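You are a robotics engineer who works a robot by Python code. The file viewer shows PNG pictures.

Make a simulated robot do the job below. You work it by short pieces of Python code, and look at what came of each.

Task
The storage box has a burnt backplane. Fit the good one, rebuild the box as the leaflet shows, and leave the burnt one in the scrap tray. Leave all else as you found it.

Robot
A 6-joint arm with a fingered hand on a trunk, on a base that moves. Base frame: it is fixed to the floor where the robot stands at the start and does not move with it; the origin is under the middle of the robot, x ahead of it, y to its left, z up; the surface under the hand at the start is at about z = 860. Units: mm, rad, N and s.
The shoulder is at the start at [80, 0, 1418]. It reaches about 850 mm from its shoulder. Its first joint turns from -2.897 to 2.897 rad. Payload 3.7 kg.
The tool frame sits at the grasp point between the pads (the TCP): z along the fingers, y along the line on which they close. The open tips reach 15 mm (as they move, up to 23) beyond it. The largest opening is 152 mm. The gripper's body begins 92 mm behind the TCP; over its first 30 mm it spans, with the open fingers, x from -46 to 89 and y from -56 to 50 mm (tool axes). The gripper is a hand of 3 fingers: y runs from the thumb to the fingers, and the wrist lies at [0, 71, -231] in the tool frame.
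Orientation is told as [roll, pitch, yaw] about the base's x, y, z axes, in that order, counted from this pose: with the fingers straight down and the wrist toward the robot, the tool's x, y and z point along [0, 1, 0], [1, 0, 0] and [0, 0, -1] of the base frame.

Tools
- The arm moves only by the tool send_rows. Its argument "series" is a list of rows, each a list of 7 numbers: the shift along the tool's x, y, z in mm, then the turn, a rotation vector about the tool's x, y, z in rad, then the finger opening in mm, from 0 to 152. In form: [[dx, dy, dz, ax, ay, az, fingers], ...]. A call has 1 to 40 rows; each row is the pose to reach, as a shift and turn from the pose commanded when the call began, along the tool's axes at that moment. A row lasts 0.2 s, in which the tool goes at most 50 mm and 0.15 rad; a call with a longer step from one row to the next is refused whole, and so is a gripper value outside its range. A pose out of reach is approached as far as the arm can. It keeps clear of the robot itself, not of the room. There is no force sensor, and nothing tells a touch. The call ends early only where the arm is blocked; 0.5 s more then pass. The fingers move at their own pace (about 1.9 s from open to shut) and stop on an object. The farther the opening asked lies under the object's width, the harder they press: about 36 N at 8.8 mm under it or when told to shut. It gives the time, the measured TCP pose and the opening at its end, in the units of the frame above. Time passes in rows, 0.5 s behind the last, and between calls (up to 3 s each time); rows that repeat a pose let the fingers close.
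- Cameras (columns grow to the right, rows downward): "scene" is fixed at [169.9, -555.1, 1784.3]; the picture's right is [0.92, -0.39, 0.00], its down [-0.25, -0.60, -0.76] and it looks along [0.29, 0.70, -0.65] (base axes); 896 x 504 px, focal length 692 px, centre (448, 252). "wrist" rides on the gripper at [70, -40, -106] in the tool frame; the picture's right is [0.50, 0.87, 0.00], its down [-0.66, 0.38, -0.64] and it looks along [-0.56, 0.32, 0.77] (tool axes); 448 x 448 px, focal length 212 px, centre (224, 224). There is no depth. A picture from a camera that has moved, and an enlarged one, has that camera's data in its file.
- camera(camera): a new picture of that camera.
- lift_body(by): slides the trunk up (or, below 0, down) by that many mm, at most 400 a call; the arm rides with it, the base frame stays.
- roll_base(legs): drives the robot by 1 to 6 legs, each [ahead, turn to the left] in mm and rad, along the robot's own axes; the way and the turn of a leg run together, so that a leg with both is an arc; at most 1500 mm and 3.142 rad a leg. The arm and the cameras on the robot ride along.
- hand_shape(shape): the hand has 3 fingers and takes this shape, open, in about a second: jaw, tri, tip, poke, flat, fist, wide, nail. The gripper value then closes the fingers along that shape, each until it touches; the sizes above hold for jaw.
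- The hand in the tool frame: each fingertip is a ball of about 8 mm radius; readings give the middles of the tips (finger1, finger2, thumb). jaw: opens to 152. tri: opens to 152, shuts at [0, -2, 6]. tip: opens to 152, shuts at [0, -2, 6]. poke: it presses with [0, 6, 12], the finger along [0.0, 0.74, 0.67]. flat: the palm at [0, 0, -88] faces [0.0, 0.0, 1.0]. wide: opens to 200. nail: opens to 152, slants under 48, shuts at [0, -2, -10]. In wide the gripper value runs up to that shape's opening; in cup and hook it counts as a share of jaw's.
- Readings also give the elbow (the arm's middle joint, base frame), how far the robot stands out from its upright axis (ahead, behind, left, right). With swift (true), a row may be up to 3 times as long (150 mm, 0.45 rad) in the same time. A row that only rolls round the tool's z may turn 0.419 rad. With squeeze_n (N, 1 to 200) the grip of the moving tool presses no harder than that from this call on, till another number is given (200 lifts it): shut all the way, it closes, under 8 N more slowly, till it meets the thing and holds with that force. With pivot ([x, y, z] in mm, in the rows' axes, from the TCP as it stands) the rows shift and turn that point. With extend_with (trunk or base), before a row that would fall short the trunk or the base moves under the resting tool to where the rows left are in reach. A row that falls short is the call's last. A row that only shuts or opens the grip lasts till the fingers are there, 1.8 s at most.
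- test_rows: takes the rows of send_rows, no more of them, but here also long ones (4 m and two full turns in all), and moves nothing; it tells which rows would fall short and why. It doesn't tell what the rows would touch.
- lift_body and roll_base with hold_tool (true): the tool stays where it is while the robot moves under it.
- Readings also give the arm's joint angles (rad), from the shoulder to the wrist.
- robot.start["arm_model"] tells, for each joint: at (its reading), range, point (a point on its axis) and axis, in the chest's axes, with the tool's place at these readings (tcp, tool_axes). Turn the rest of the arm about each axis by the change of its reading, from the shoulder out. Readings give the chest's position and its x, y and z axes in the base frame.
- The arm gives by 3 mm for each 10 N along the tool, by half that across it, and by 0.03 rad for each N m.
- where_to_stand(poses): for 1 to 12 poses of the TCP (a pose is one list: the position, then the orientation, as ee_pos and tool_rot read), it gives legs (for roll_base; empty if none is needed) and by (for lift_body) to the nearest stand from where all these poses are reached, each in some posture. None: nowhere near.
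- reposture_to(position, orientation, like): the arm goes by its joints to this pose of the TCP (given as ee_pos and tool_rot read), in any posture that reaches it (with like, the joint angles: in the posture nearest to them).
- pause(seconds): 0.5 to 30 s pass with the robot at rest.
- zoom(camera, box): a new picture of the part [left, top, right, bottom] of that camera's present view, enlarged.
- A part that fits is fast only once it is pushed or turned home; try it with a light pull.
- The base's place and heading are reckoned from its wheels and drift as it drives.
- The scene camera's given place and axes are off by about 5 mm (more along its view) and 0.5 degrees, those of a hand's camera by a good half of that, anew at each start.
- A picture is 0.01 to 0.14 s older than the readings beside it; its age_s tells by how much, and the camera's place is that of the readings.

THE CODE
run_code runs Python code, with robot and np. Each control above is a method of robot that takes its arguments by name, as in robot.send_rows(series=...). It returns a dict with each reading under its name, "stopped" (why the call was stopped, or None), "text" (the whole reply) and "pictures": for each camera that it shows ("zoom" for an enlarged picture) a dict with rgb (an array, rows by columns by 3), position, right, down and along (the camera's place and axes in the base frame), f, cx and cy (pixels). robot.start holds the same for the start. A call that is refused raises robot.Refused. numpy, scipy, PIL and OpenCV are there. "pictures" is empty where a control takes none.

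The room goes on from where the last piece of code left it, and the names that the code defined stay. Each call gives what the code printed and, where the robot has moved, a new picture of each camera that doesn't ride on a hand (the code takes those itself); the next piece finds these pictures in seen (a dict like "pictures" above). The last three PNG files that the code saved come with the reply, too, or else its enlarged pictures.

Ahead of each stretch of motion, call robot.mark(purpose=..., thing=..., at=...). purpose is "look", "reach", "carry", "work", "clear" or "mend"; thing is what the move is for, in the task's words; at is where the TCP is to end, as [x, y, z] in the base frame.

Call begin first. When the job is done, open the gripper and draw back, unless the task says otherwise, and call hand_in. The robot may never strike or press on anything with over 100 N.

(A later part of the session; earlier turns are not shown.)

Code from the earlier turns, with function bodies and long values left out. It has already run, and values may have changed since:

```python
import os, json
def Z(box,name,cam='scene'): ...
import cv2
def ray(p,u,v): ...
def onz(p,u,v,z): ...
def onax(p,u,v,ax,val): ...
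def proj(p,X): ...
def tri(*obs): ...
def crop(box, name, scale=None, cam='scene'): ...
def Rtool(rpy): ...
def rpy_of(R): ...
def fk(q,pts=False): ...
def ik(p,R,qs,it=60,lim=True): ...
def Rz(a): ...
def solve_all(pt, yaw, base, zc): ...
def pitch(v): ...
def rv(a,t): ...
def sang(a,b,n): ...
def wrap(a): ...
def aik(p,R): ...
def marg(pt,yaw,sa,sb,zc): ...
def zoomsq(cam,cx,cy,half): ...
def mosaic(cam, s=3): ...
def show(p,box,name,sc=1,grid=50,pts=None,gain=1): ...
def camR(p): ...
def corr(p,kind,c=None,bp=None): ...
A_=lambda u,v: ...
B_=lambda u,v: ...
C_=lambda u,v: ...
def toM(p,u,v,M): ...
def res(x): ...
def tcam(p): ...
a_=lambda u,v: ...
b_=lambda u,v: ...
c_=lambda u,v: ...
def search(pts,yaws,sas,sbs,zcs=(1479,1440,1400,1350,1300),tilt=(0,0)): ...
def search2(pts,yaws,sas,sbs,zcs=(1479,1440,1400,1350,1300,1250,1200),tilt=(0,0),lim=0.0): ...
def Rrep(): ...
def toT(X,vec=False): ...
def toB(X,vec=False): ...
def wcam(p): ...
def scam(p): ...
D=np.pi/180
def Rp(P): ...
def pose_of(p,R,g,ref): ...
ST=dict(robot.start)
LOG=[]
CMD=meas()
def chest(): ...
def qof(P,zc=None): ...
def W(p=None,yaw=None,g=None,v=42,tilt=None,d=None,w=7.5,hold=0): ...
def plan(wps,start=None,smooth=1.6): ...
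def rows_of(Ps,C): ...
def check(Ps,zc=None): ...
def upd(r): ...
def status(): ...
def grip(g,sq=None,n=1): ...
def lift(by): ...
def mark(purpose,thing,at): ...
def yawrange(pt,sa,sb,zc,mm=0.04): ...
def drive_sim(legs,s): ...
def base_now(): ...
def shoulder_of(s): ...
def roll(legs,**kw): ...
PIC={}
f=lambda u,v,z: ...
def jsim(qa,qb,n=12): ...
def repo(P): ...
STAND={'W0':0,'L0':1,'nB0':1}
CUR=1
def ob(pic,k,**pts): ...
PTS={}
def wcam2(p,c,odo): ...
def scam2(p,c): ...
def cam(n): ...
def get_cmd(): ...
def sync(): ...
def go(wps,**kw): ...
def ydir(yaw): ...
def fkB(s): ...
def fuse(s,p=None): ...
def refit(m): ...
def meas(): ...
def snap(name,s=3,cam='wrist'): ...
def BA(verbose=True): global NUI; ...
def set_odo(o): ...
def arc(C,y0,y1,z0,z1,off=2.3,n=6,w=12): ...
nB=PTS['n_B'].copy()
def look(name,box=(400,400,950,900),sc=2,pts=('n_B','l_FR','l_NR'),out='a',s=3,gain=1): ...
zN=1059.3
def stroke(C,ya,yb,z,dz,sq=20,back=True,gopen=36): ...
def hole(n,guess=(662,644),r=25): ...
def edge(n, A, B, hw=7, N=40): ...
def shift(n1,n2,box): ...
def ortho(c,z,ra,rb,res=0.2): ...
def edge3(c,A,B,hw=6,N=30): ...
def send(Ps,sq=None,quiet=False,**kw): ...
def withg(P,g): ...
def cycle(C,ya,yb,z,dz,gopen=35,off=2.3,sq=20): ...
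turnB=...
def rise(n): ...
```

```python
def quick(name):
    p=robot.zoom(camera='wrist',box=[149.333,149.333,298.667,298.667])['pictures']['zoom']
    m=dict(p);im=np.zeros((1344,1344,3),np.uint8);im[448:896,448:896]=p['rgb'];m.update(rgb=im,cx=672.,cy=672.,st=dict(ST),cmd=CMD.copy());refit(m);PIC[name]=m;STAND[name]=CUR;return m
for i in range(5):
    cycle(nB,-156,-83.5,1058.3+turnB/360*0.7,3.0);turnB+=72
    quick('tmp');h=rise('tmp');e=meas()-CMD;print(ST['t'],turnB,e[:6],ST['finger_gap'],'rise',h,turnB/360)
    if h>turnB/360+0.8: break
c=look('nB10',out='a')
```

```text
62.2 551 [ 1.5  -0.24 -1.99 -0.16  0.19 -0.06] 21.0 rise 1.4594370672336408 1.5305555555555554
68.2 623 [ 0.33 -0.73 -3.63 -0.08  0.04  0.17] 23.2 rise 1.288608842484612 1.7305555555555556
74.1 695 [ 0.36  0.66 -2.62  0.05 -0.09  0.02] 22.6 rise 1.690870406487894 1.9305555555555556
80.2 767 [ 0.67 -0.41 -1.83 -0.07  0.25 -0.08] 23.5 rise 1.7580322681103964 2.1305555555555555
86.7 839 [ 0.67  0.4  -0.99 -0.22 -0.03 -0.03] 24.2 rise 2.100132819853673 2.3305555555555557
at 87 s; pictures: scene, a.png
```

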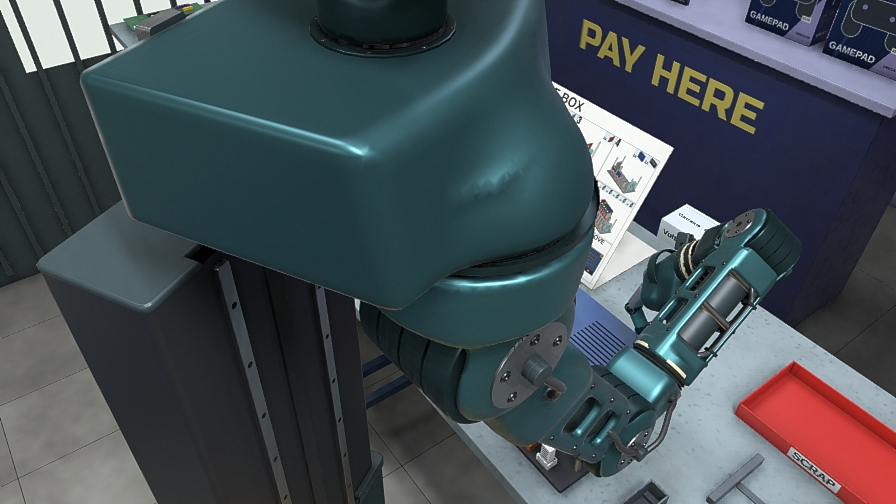

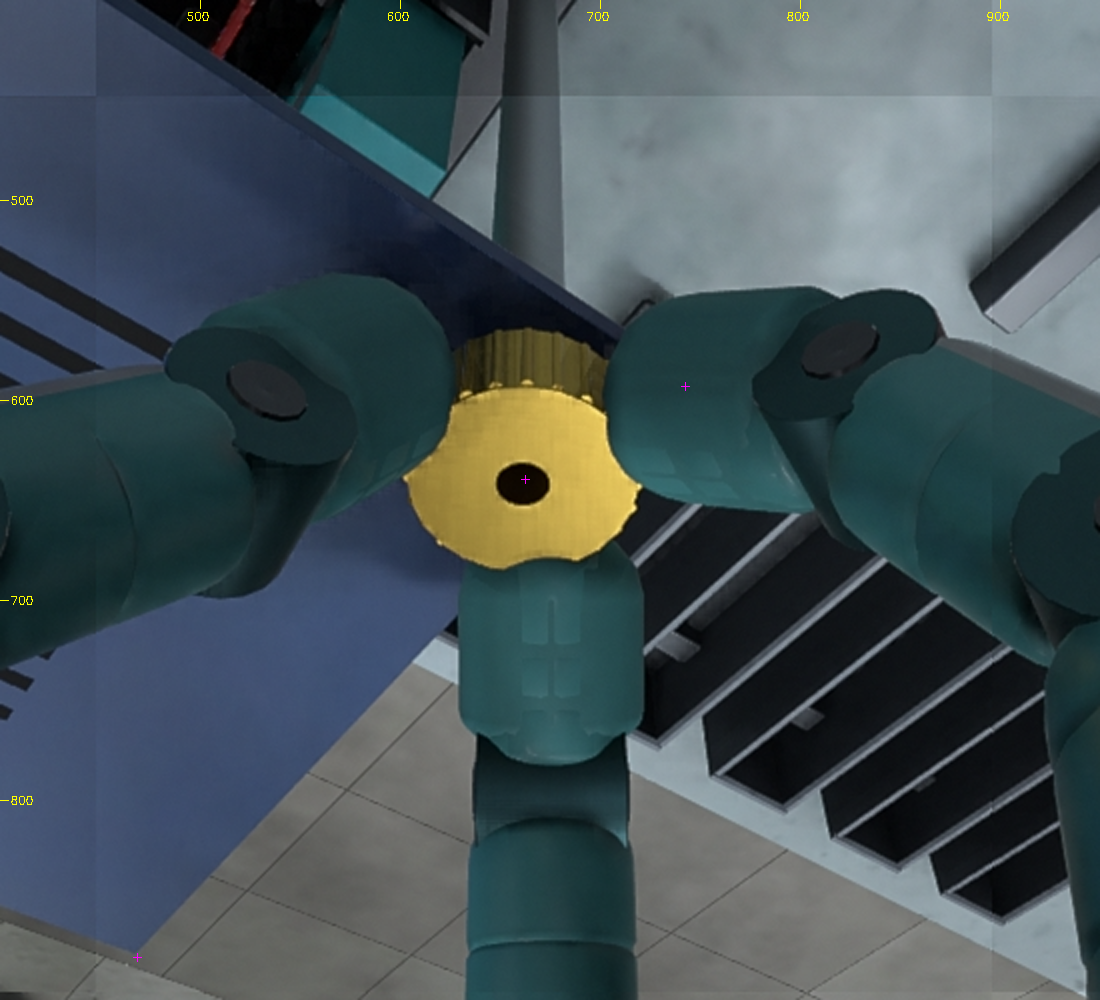

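```python
def ease(n):
    t=np.arange(1,n+1)/n;return 0.55*t+0.45*(1-np.cos(np.pi*t))/2
def cyc(ya,yb,z,dz,gopen=35,off=2.3,sq=20,rate=13,regrip=True):
    # rows about a pivot on the nut's axis; yaw up = counter-clockwise from above = negative turn about tool z
    y0=CMD[3];z0=CMD[2];C=CMD[:3]-off*ydir(y0);rows=[]
    def row(y,zz,g): rows.append([0,0,float(z0-zz),0,0,float(-(y-y0)*D),float(g)])
    if regrip:
        row(y0,z0,gopen);row(y0,z,gopen)
        for e in ease(int(np.ceil(abs(ya-y0)/(rate+2)))): row(y0+(ya-y0)*e,z,gopen)
        row(ya,z,0)
    else: ya=y0
    if dz: row(ya,z+dz,0)
    for e in ease(int(np.ceil(abs(yb-ya)/rate))): row(ya+(yb-ya)*e,z+dz,0)
    r=robot.send_rows(series=rows,pivot=[0,-off,0],squeeze_n=sq);upd(r)
    CMD[:]=[*(C+off*ydir(yb))[:2],z+dz,yb,CMD[4],CMD[5],0]
    if r['stopped']: print('STOPPED',r['text']);sync();status();raise RuntimeError('stopped')
for i in range(5):
    cyc(-156,-83.5,1058.3+turnB/360*0.7,2.6);turnB+=72
    quick('tmp');h=rise('tmp');e=meas()-CMD;print(ST['t'],turnB,e[:6],ST['finger_gap'],'rise',h,turnB/360*.85)
    if h>turnB/360*.85+0.9: break
c=look('nB11',out='a')
```

```text
91.7 911 [-0.86 -1.86 -1.23  0.04  0.01 -0.19] 23.8 rise 2.048409801857268 2.1509722222222223
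96.8 983 [ 1.36 -1.75 -0.06  0.11  0.16 -0.4 ] 24.9 rise 2.367923623341577 2.320972222222222
101.9 1055 [ 2.14 -0.97 -0.45  0.34  0.19 -0.07] 21.7 rise 2.5503852925138872 2.490972222222222
107.5 1127 [ 0.38  0.45 -2.58  0.07 -0.03 -0.  ] 23.1 rise 2.5966116870247022 2.660972222222222
112.6 1199 [ 2.   -1.18 -2.02  0.04 -0.12 -0.02] 20.3 rise 2.8201049413571777 2.8309722222222224
at 113 s; pictures: scene, a.png
```

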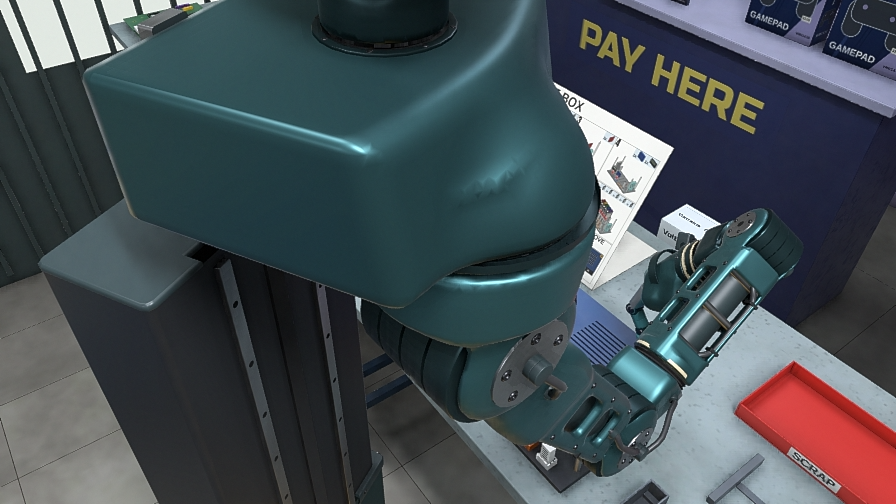

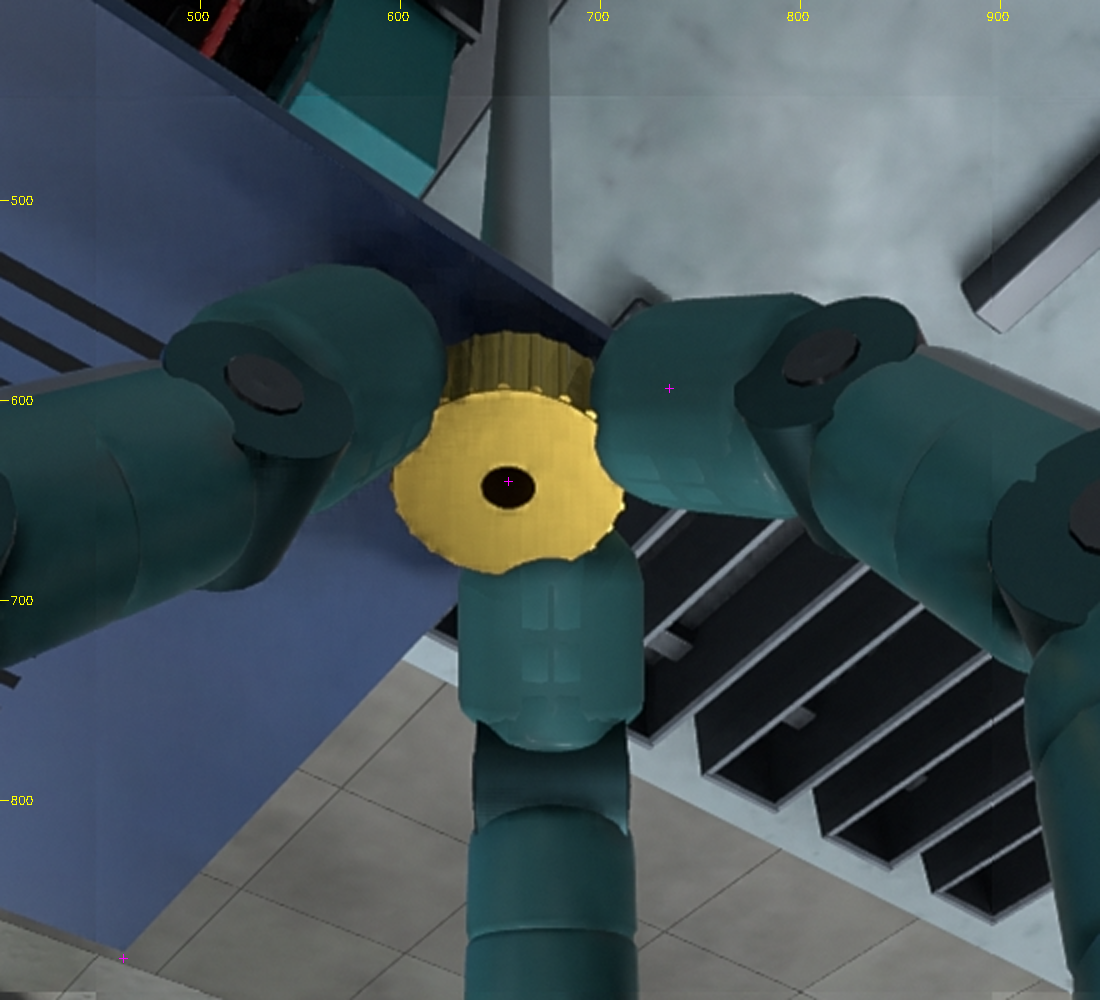

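```python
print(CMD,get_cmd(),meas(),ST['robot x, y, heading'],ST['chest position'],ST['chest axes'],ST['fingertips'])
for s in LOG[-8:]: print(s['t'],s['robot x, y, heading'],s['chest position'],s['joint angles'])
```

```text
[ 647.87 -251.04 1063.09  -83.5     0.      0.      0.  ] (array([ 647.85, -251.  , 1062.98,  -83.51,   -0.03,    0.03,    0.  ]), np.float64(0.5939417278395922)) [ 649.87 -252.22 1061.07  -83.46   -0.12   -0.02   20.3 ] [242.0, -232.5, -0.831] [244.4, -230.4, 1472.3] [[0.6741, -0.7386, -0.0004], [0.7386, 0.6741, -0.0013], [0.0012, 0.0006, 1.0]] [[12.6, 7.6, 5.4], [-14.1, 7.9, 5.7], [0.3, -22.3, 5.8]]
74.1 [242.0, -232.4, -0.831] [244.2, -229.7, 1472.6] [-1.134, 0.492, 0.0, 1.613, 0.784, -2.002, 1.899]
80.2 [242.0, -232.5, -0.831] [244.7, -230.6, 1473.0] [-1.131, 0.49, 0.0, 1.618, 0.789, -2.002, 1.901]
86.7 [242.0, -232.4, -0.831] [243.8, -230.8, 1473.0] [-1.134, 0.494, 0.0, 1.613, 0.784, -2.0, 1.904]
91.7 [242.0, -232.5, -0.831] [242.9, -232.5, 1472.0] [-1.134, 0.49, 0.0, 1.621, 0.785, -2.004, 1.902]
96.8 [242.0, -232.5, -0.831] [243.9, -232.5, 1472.1] [-1.131, 0.494, 0.0, 1.62, 0.789, -2.004, 1.899]
101.9 [242.0, -232.5, -0.831] [245.0, -230.7, 1473.0] [-1.131, 0.496, 0.0, 1.613, 0.791, -2.007, 1.897]
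107.5 [242.0, -232.5, -0.831] [242.9, -230.2, 1471.8] [-1.134, 0.494, 0.0, 1.611, 0.784, -2.002, 1.899]
112.6 [242.0, -232.5, -0.831] [244.4, -230.4, 1472.3] [-1.133, 0.496, 0.0, 1.613, 0.784, -2.005, 1.901]
at 113 s; pictures: scene
```

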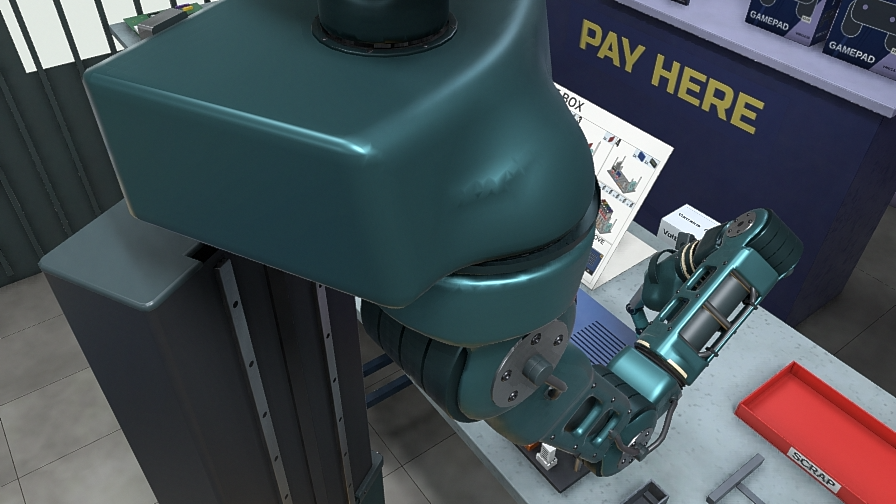

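```python
for i in range(9):
    cyc(-156,-84,1058.3+turnB/360*0.8,2.6,rate=12);turnB+=72
    quick('tmp');h=rise('tmp');e=meas()-CMD;print(ST['t'],turnB,e[:3],ST['finger_gap'],'rise %.2f %.2f'%(h,turnB/360*.83))
    if h>turnB/360*.83+0.9: break
c=look('nB12',out='a')
```

```text
118.3 1271 [ 1.26  0.15 -2.84] 20.8 rise 2.91 2.93
123.9 1343 [-1.29 -0.61 -1.88] 21.6 rise 3.05 3.10
129.6 1415 [ 1.86 -0.29 -2.55] 21.9 rise 3.12 3.26
135.3 1487 [ 1.26 -0.36 -0.3 ] 22.6 rise 7.22 3.43
at 135 s; pictures: scene, a.png
```

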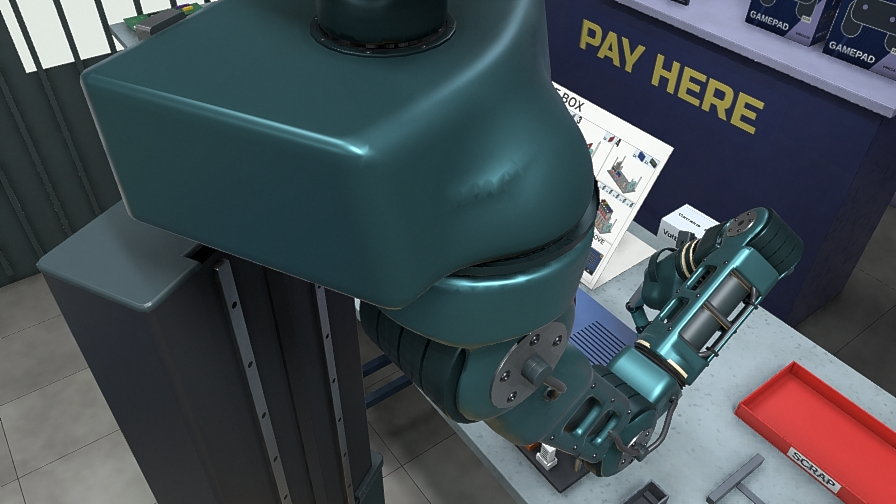

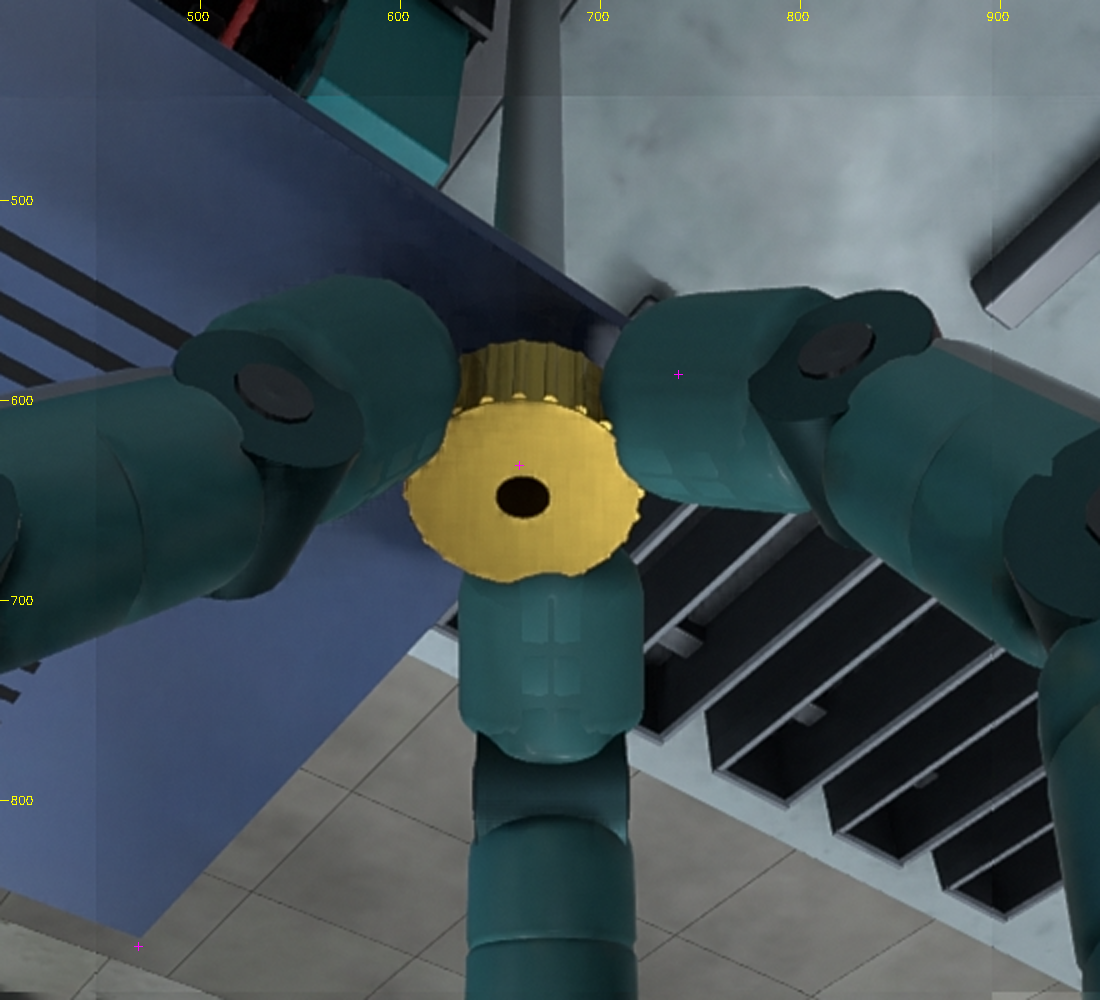

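```python
from scipy.ndimage import gaussian_filter
def hp(im,s1=1.5,s2=10):
    g=np.log(im.astype(np.float32).mean(2)+5);return gaussian_filter(g,s1)-gaussian_filter(g,s2)
def regis(c1,c2,z,ra,rb,res=0.4,mx=20):
    a=np.clip(hp(ortho(c1,z,ra,rb,res)),-.08,.08);b=np.clip(hp(ortho(c2,z,ra,rb,res)),-.08,.08)
    r=cv2.matchTemplate(b,a[mx:-mx,mx:-mx],cv2.TM_CCOEFF_NORMED);i,j=np.unravel_index(r.argmax(),r.shape)
    di=dj=0
    if 0<i<2*mx and 0<j<2*mx:
        di=.5*(r[i-1,j]-r[i+1,j])/(r[i-1,j]-2*r[i,j]+r[i+1,j]);dj=.5*(r[i,j-1]-r[i,j+1])/(r[i,j-1]-2*r[i,j]+r[i,j+1])
    return np.array([i+di-mx,j+dj-mx])*res,r.max()
for z in (858,860,862,864):
    print(z,regis(cam('L0'),cam('nB0'),z,(660,740),(-380,-325)),regis(cam('S0'),cam('nB0'),z,(680,760),(-370,-280)))
Ps=go([W(d=[0,0,7],yaw=-88,v=5),W(d=[0,0,22],yaw=-102,v=14),W([620,-420,1070],yaw=-135),W([580,-645,960],yaw=-150),W([580,-645,895],v=25),W([580,-645,877],v=7)],dry=True)
for zc in (1472,1440,1410): check(Ps,zc)
```

```text
858 (array([ 0.24, -1.68]), np.float32(0.18469846)) (array([-2.67, -0.83]), np.float32(0.29048875))
860 (array([-0.12, -0.84]), np.float32(0.18685433)) (array([-1.16, -0.05]), np.float32(0.28955504))
862 (array([-0.43, -0.04]), np.float32(0.18877266)) (array([0.33, 0.66]), np.float32(0.2810565))
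864 (array([-0.78,  0.77]), np.float32(0.19004808)) (array([1.84, 1.3 ]), np.float32(0.27361175))
rows 21 min margin 0.00 at row 0 [ 647.85 -251.04 1065.62  -84.9 ] q [-1.13, 0.49, 0.0, 1.64, 0.79, -2.0, 1.94] max dq 0.14
every row is in reach
fingertips at the last pose, as now bent (base frame): [[718.0, -508.0, 872.0], [700.0, -488.0, 872.0], [730.0, -479.0, 872.0]]
rows 21 min margin 0.00 at row 0 [ 647.85 -251.04 1065.62  -84.9 ] q [-1.13, 0.49, 0.0, 1.64, 0.79, -2.0, 1.94] max dq 0.14
rows 21 min margin -0.07 at row 0 [ 647.85 -251.04 1065.62  -84.9 ] q [-1.13, 0.53, 0.0, 1.7, 0.82, -2.07, 2.02] max dq 0.13
rows 21 min margin -0.13 at row 0 [ 647.85 -251.04 1065.62  -84.9 ] q [-1.13, 0.58, 0.0, 1.74, 0.86, -2.13, 2.09] max dq 0.12
at 135 s; pictures: scene
```

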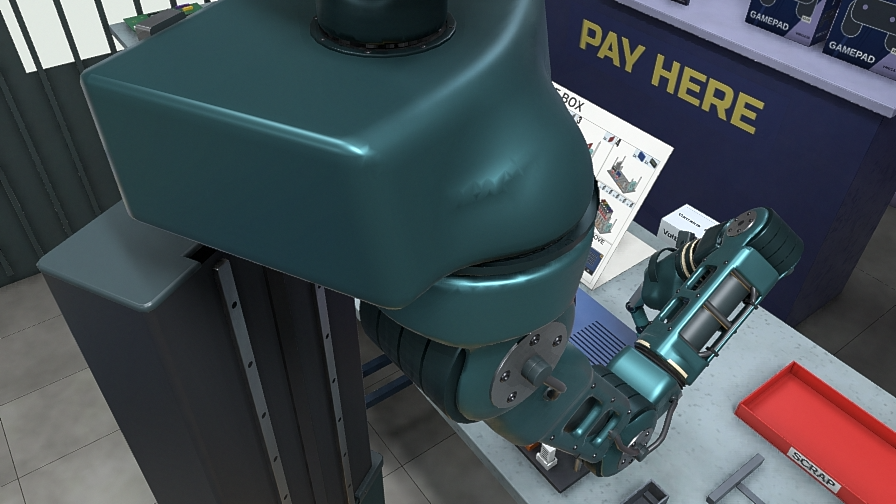

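```python
parkB=np.array([580,-645,875.5]);parkA=np.array([505,-645,875.5])
mark('carry','thumb nut (right)',parkB)
r=go([W(d=[0,0,7],yaw=-88,v=5),W(d=[0,0,22],yaw=-102,v=14),W([620,-420,1070],yaw=-135),W([580,-645,950],yaw=-150),W([580,-645,892],v=25),W(parkB,v=6,hold=.5)],force=True)
c=look('pB',pts=[parkB],box=(300,300,1050,1000),sc=1.5)
```

```text
rows 21 min margin 0.00 at row 0 [ 647.85 -251.04 1065.66  -84.92] q [-1.13, 0.49, 0.0, 1.64, 0.79, -2.0, 1.94] max dq 0.15
t 140.7 stop None meas [ 580.68 -644.8   875.28 -149.94   -0.23    0.01   23.1 ] err [ 0.68  0.2  -0.22  0.06 -0.23  0.01] trunk 1472.1 q [-0.236, 0.499, 0.0, 0.885, 0.71, -1.29, 1.609] tips [[12.0, 8.1, 4.8], [-14.5, 8.3, 4.9], [0.3, -20.1, 4.8]]
at 141 s; pictures: scene, a.png
```

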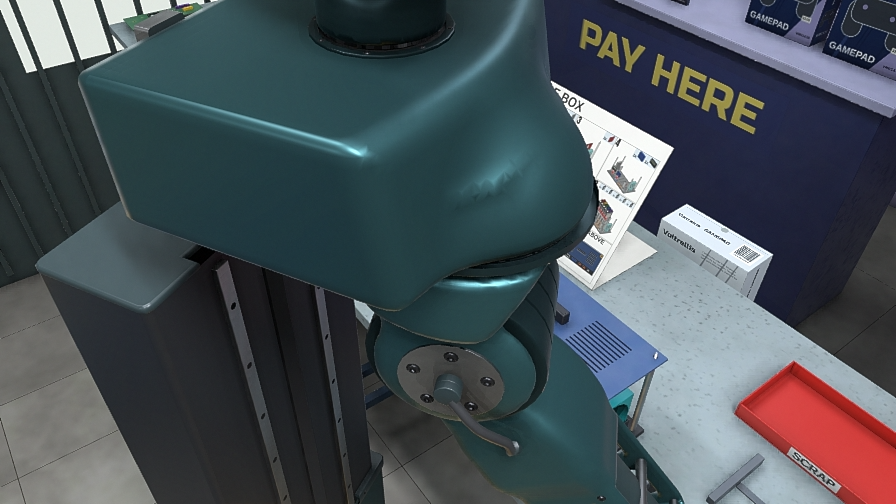

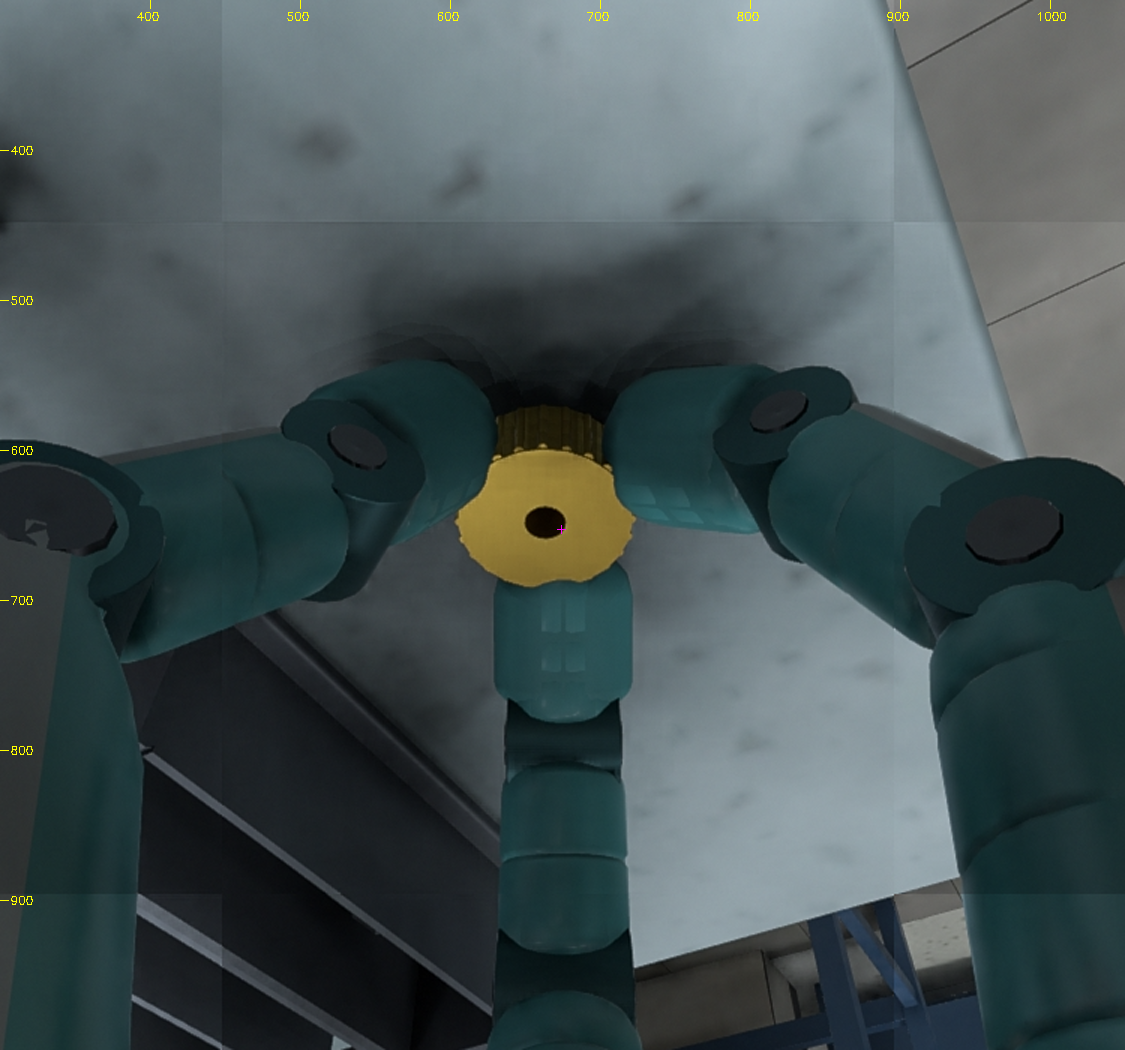

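```python
p=crop([635,335,680,375],'b')
nA=PTS['n_A'].copy()
for y in range(-125,0,5): 
    q,mm=qof(np.r_[nA+2.3*ydir(y)+[0,0,5],y,0,0,0]);print(y,round(mm,2),None if q is None else np.round(q[[0,3,5,6]],2),end=' | ')
print()
ws=[W(d=[0,0,35],g=40,v=18),W([570,-560,1010],yaw=-160),W([590,-380,1110],yaw=-150),W([590,-150,1120],yaw=-128),W([nA[0],nA[1],1105],yaw=-112),W(nA+2.3*ydir(-114)+[0,0,22],yaw=-114,v=20,hold=.5)]
CMD[6]=38
Ps=go(ws,dry=True)
```

```text
-125 -0.12 [-2.01  1.54 -1.38  3.12] | -120 -0.03 [-2.    1.54 -1.38  3.03] | -115 0.06 [-1.98  1.53 -1.39  2.94] | -110 0.15 [-1.97  1.52 -1.4   2.85] | -105 0.24 [-1.96  1.51 -1.42  2.77] | -100 0.32 [-1.94  1.49 -1.44  2.68] | -95 0.41 [-1.93  1.47 -1.46  2.59] | -90 0.49 [-1.92  1.45 -1.48  2.51] | -85 0.49 [-1.91  1.43 -1.51  2.43] | -80 0.46 [-1.9   1.4  -1.54  2.34] | -75 0.43 [-1.9   1.37 -1.58  2.26] | -70 0.39 [-1.89  1.34 -1.61  2.18] | -65 0.36 [-1.88  1.3  -1.65  2.11] | -60 0.32 [-1.88  1.26 -1.69  2.03] | -55 0.28 [-1.88  1.22 -1.72  1.95] | -50 0.25 [-1.87  1.18 -1.76  1.87] | -45 0.21 [-1.87  1.14 -1.8   1.79] | -40 0.17 [-1.87  1.09 -1.84  1.71] | -35 0.13 [-1.88  1.04 -1.87  1.63] | -30 0.1 [-1.88  0.99 -1.91  1.54] | -25 0.07 [-1.88  0.93 -1.94  1.46] | -20 0.04 [-1.89  0.87 -1.97  1.37] | -15 0.01 [-1.89  0.81 -2.    1.28] | -10 -0.01 [-1.9   0.75 -2.02  1.19] | -5 -0.03 [-1.9   0.68 -2.03  1.09] | 
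rows 25 min margin 0.07 at row 24 [ 528.1    72.05 1080.14 -114.  ] q [-1.98, 0.56, 0.0, 1.56, 0.16, -1.44, 2.93] max dq 0.23
every row is in reach
fingertips at the last pose, as now bent (base frame): [[506.0, 181.0, 1075.0], [480.0, 186.0, 1075.0], [498.0, 211.0, 1075.0]]
at 141 s; pictures: scene, b.png
```

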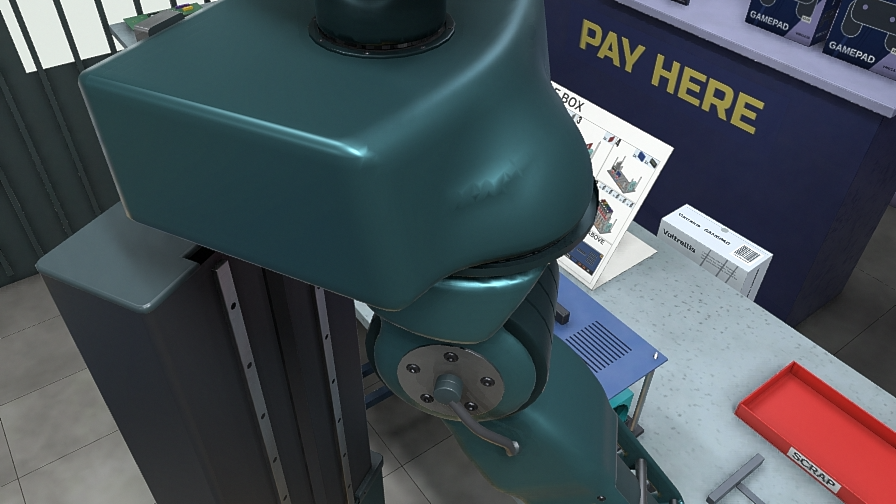

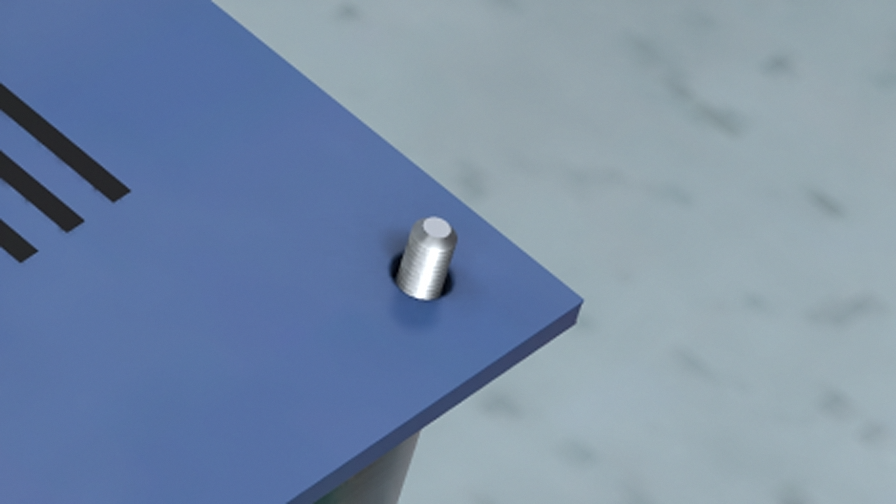

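```python
CMD[6]=0
mark('clear','thumb nut (right)',CMD[:3]+[0,0,35])
P=withg(CMD,38);send([P],quiet=True)
mark('reach','thumb nut on the lid (left)',nA)
go(ws)
c=look('nA0',pts=['n_A','l_NL','l_FL','l_s1','l_s2'],box=(0,0,1344,1344),sc=0.9);os.remove('b.png')
```

```text
rows 25 min margin 0.07 at row 24 [ 528.1    72.05 1080.14 -114.  ] q [-1.98, 0.56, 0.0, 1.56, 0.16, -1.44, 2.93] max dq 0.23
t 147.4 stop None meas [ 529.62   73.07 1080.04 -113.99    0.16   -0.18   40.5 ] err [ 1.52  1.01 -0.1   0.01  0.16 -0.18] trunk 1472.1 q [-1.979, 0.565, 0.0, 1.559, 0.157, -1.438, 2.932] tips [[24.7, 14.3, 5.9], [-24.3, 13.6, 6.5], [-0.1, -28.0, 6.5]]
at 147 s; pictures: scene, a.png
```

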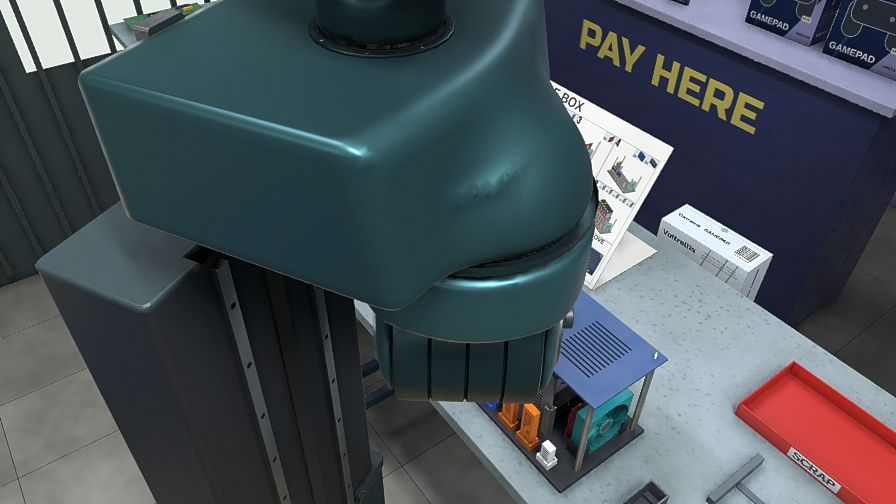

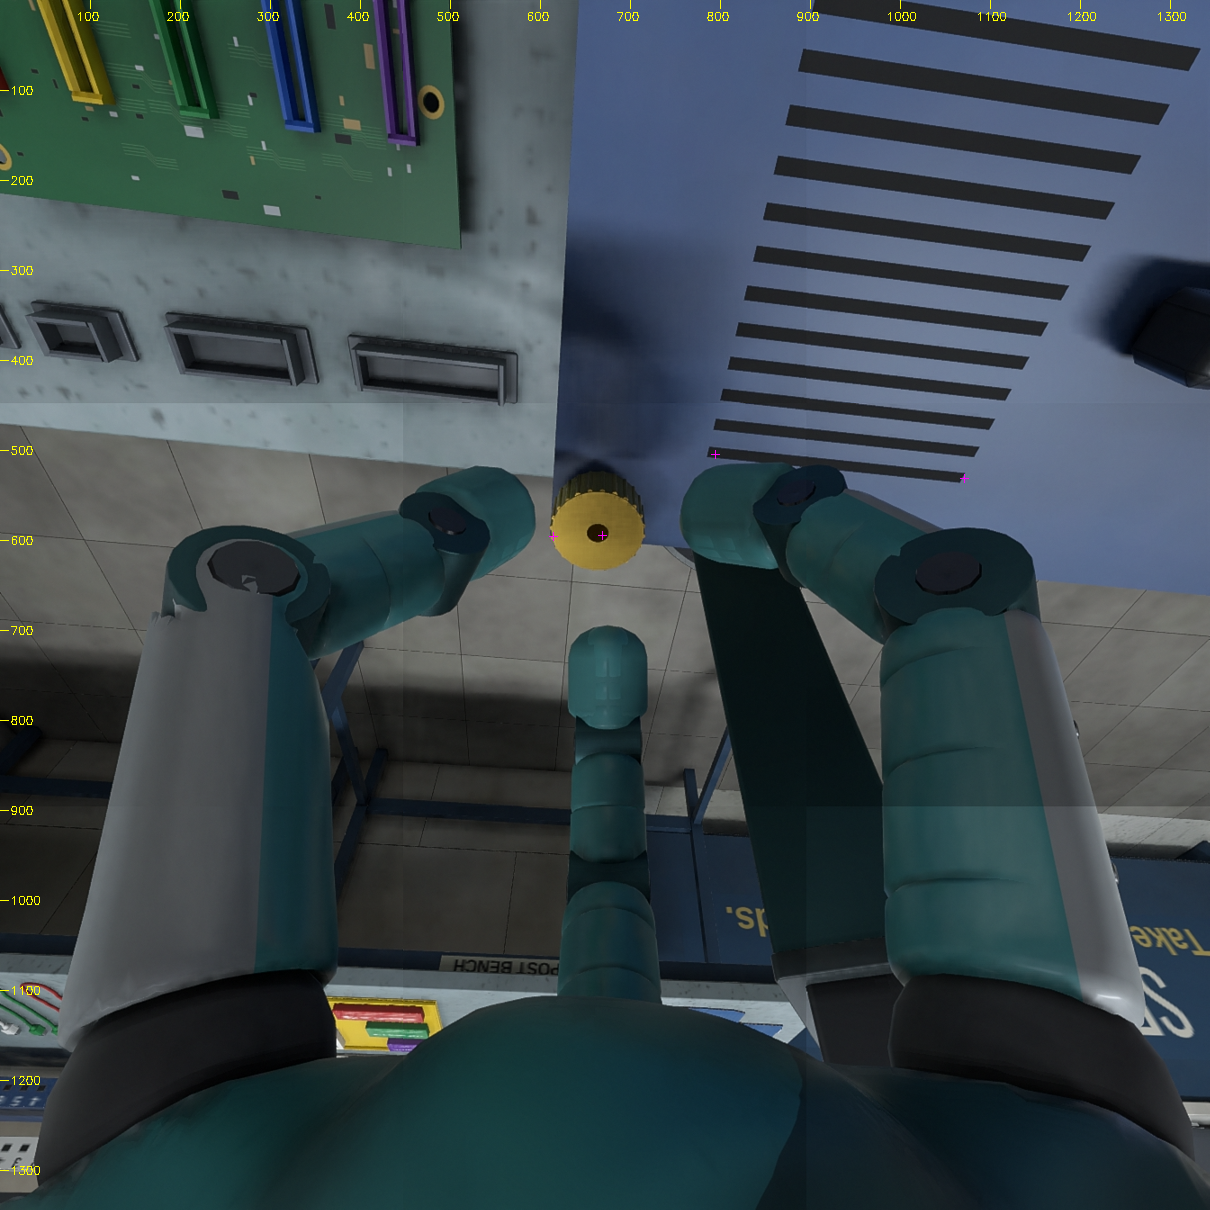

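```python
ob('nA0',1/.9,n_A=(597,533),l_s2=(708,452),l_s1=(967,479),b_nr=(461,248),b_h2=(431,102),b_c1=(272,210),b_c2=(194,131),b_c3=(135,178))
ob('nB3',1,n_B=(664.6,642.9),l_NR=(400+141/2,400+965/2))
BA();nA=PTS['n_A'].copy();print(nA,PTS['n_B'],PTS['l_NL'])
go([W(nA+2.3*ydir(-117)+[0,0,0.4],yaw=-117,g=35,v=8,hold=.3)])
mark('work','thumb nut (left)',nA)
grip(0,sq=20)
cyc(-117,-18,CMD[2],0,regrip=False,rate=11);turnA=99;status()
c=look('nA1',pts=['n_A','l_NL','l_FL','l_s1','l_s2'])
```

```text
s [-2.11  3.83 -0.73] [-3.42 10.78 -7.51] w [-0.36 -1.41  1.65] [ 1.47 -0.61  0.47] sd [0.35 1.09 1.2 ] [1.18 1.63 1.23] odo {1: [1.2, 1.4, -4.1]}
z {'H': 875.6, 'b': 881.1, 'd': 895.2, 'h': 864.6, 'l': 1043.5, 'n': 1058.3, 't': 890.5}
L0 1.2 ; S0 1.1 ; W0 0.8 ; nA0 0.8 ; nB0 1.3 ; nB1 1.1 ; nB2 1.7 ; nB3 1.2 ; 
[ 528.9    73.29 1058.29] [ 646.99 -251.02 1058.34] [ 517.3    86.36 1043.44]
rows 5 min margin 0.02 at row 4 [ 527.85   71.24 1058.69 -117.  ] q [-1.99, 0.54, 0.0, 1.52, 0.12, -1.37, 2.98] max dq 0.02
t 148.7 stop None meas [ 527.51   71.68 1058.24 -116.92    0.1    -0.01   34.7 ] err [-0.34  0.45 -0.45  0.08  0.1  -0.01] trunk 1472.1 q [-1.99, 0.541, 0.0, 1.517, 0.12, -1.368, 2.978] tips [[22.2, 13.2, 6.2], [-22.3, 12.4, 6.4], [-0.2, -26.2, 6.1]]
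t 150.7 stop None meas [ 527.87   70.75 1057.47 -116.94    0.01   -0.     23.7 ] err [ 0.02 -0.49 -1.21  0.06  0.01 -0.  ] trunk 1472.0 q [-1.988, 0.538, 0.0, 1.518, 0.12, -1.368, 2.976] tips [[12.8, 8.2, 5.2], [-15.5, 7.6, 5.7], [-1.0, -19.9, 5.0]]
t 153.0 stop None meas [ 529.43   73.81 1057.16  -17.75    0.09    0.4    23.6 ] err [-1.65  1.24 -1.53  0.25  0.09  0.4 ] trunk 1471.6 q [-1.887, 0.895, 0.0, 0.815, 0.686, -1.963, 1.314] tips [[14.0, 7.9, 5.0], [-14.0, 8.0, 5.4], [-1.0, -19.9, 5.0]]
at 153 s; pictures: scene, a.png
```

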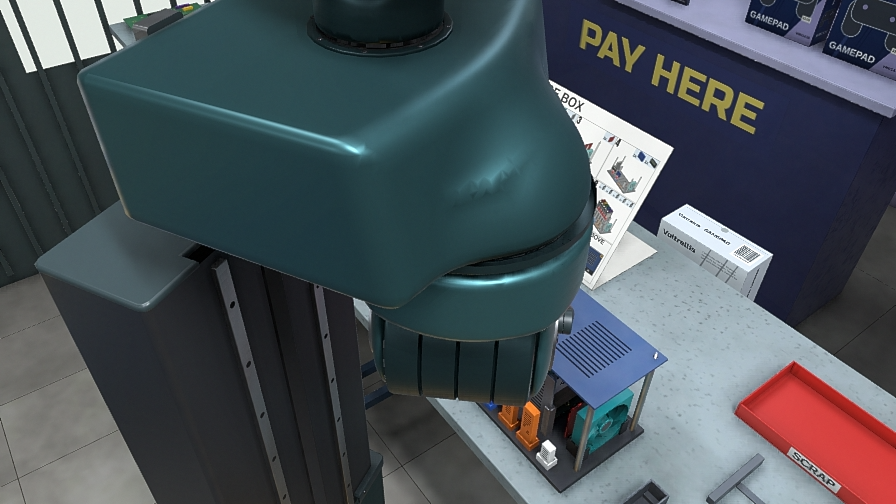

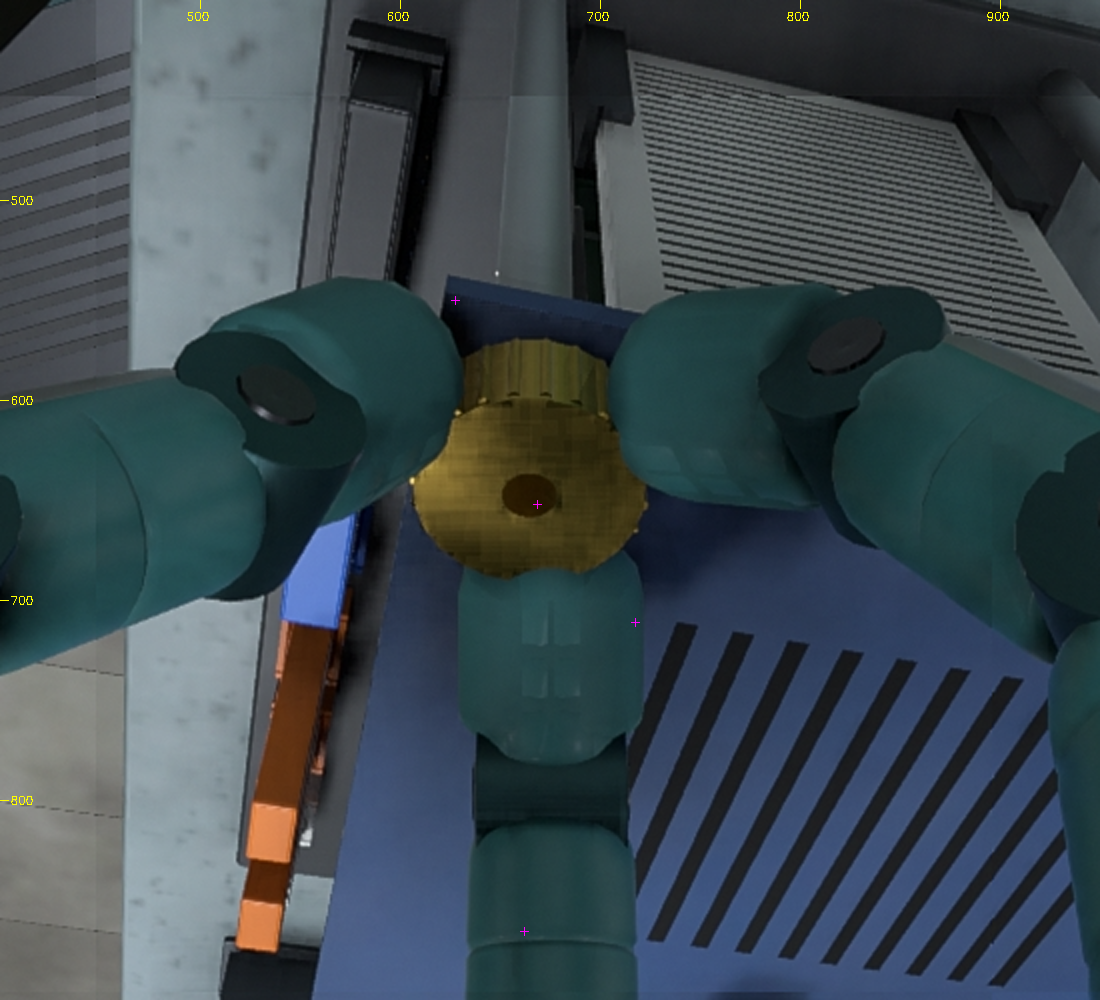

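```python
for i in range(13):
    cyc(-117,-18,1058.9+turnA/360*0.8,0,rate=12.5);turnA+=99
    e=meas()-CMD;print(ST['t'],turnA,e[:3],ST['finger_gap'])
    if ST['finger_gap']<15: break
c=look('nA2',pts=['n_A','l_NL','l_FL','l_s1','l_s2'])
```

```text
158.9 198 [-0.29  0.46  0.09] 23.7
164.8 297 [ 0.1   0.57 -0.18] 21.6
170.9 396 [-0.68  0.78  0.44] 21.3
176.6 495 [0.21 0.46 0.75] 21.9
182.6 594 [-0.73  1.54  0.02] 23.4
188.3 693 [-0.39  1.6  -0.21] 22.9
194.0 792 [-1.54  0.65 -0.2 ] 20.3
199.6 891 [-1.84  1.18  0.08] 20.5
205.8 990 [0.08 1.65 0.53] 22.1
211.7 1089 [ 0.79  1.68 -0.32] 23.3
217.8 1188 [-0.51  0.8   0.41] 21.8
224.1 1287 [-0.14  0.19  0.18] 23.3
229.5 1386 [-0.74  0.67  0.71] 21.4
at 229 s; pictures: scene, a.png
```

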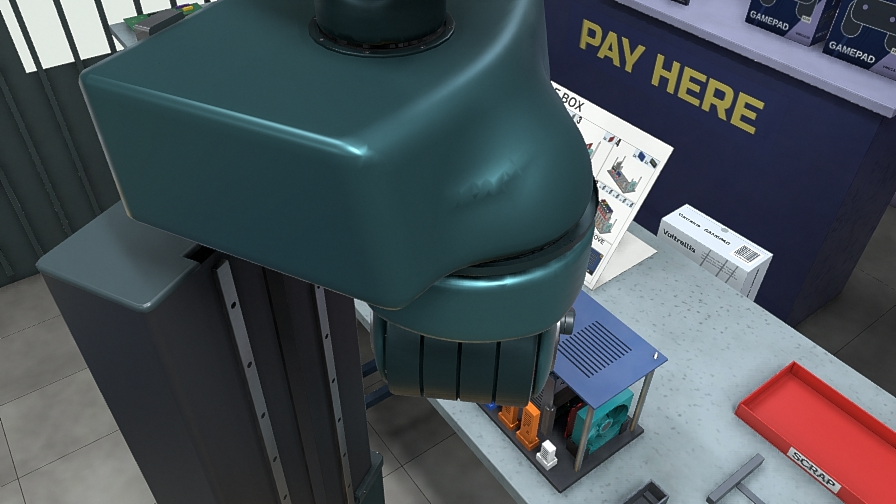

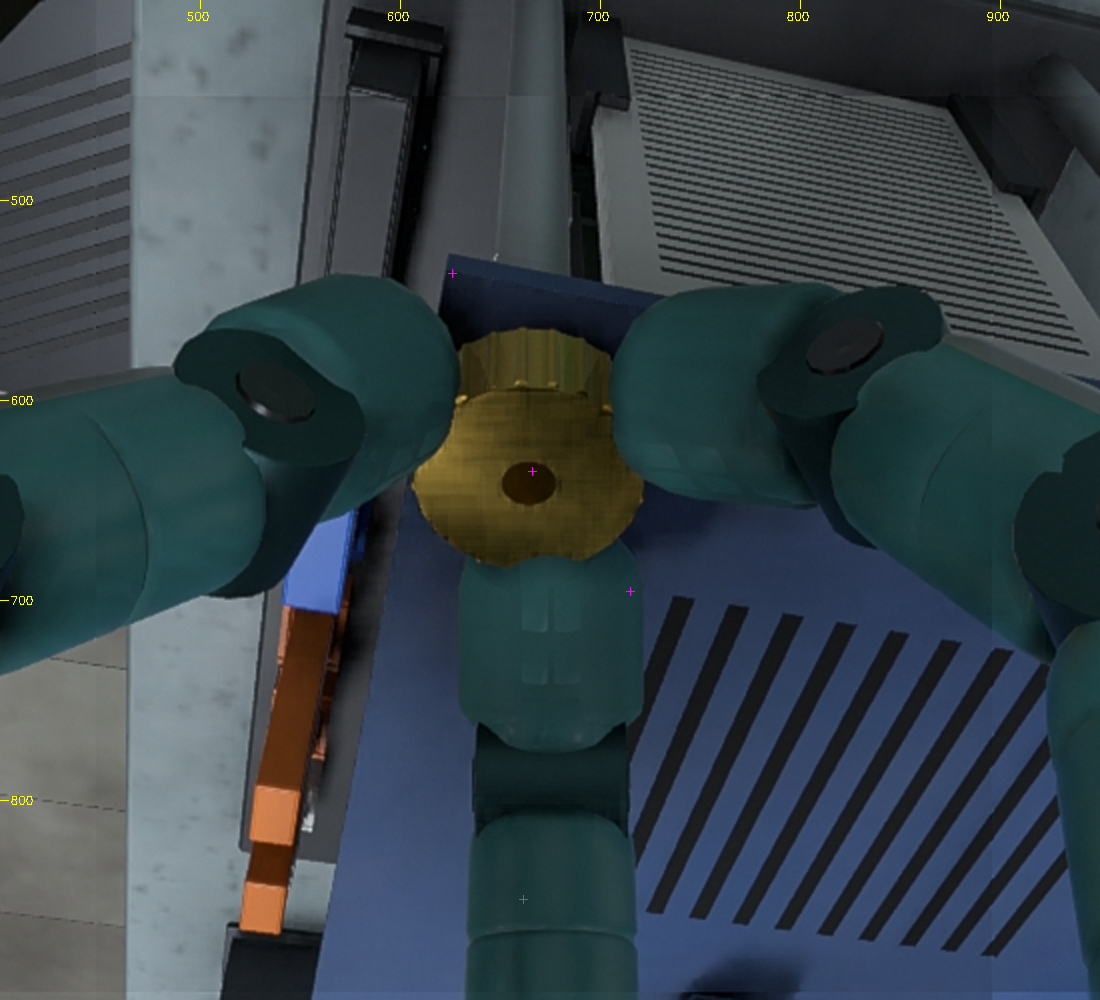

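```python
cyc(-117,-20,1061.0,2.8,rate=12);turnA+=97;status()
c=look('nA3',pts=['n_A','l_NL','l_FL','l_s1','l_s2'])
```

```text
t 235.8 stop None meas [ 530.5    72.14 1063.55  -19.96   -0.08    0.07   22.5 ] err [-0.56 -0.36 -0.25  0.04 -0.08  0.07] trunk 1472.0 q [-1.887, 0.88, 0.0, 0.874, 0.696, -1.972, 1.374] tips [[12.7, 7.9, 4.9], [-13.1, 7.4, 5.7], [0.3, -21.0, 6.0]]
at 236 s; pictures: scene, a.png
```

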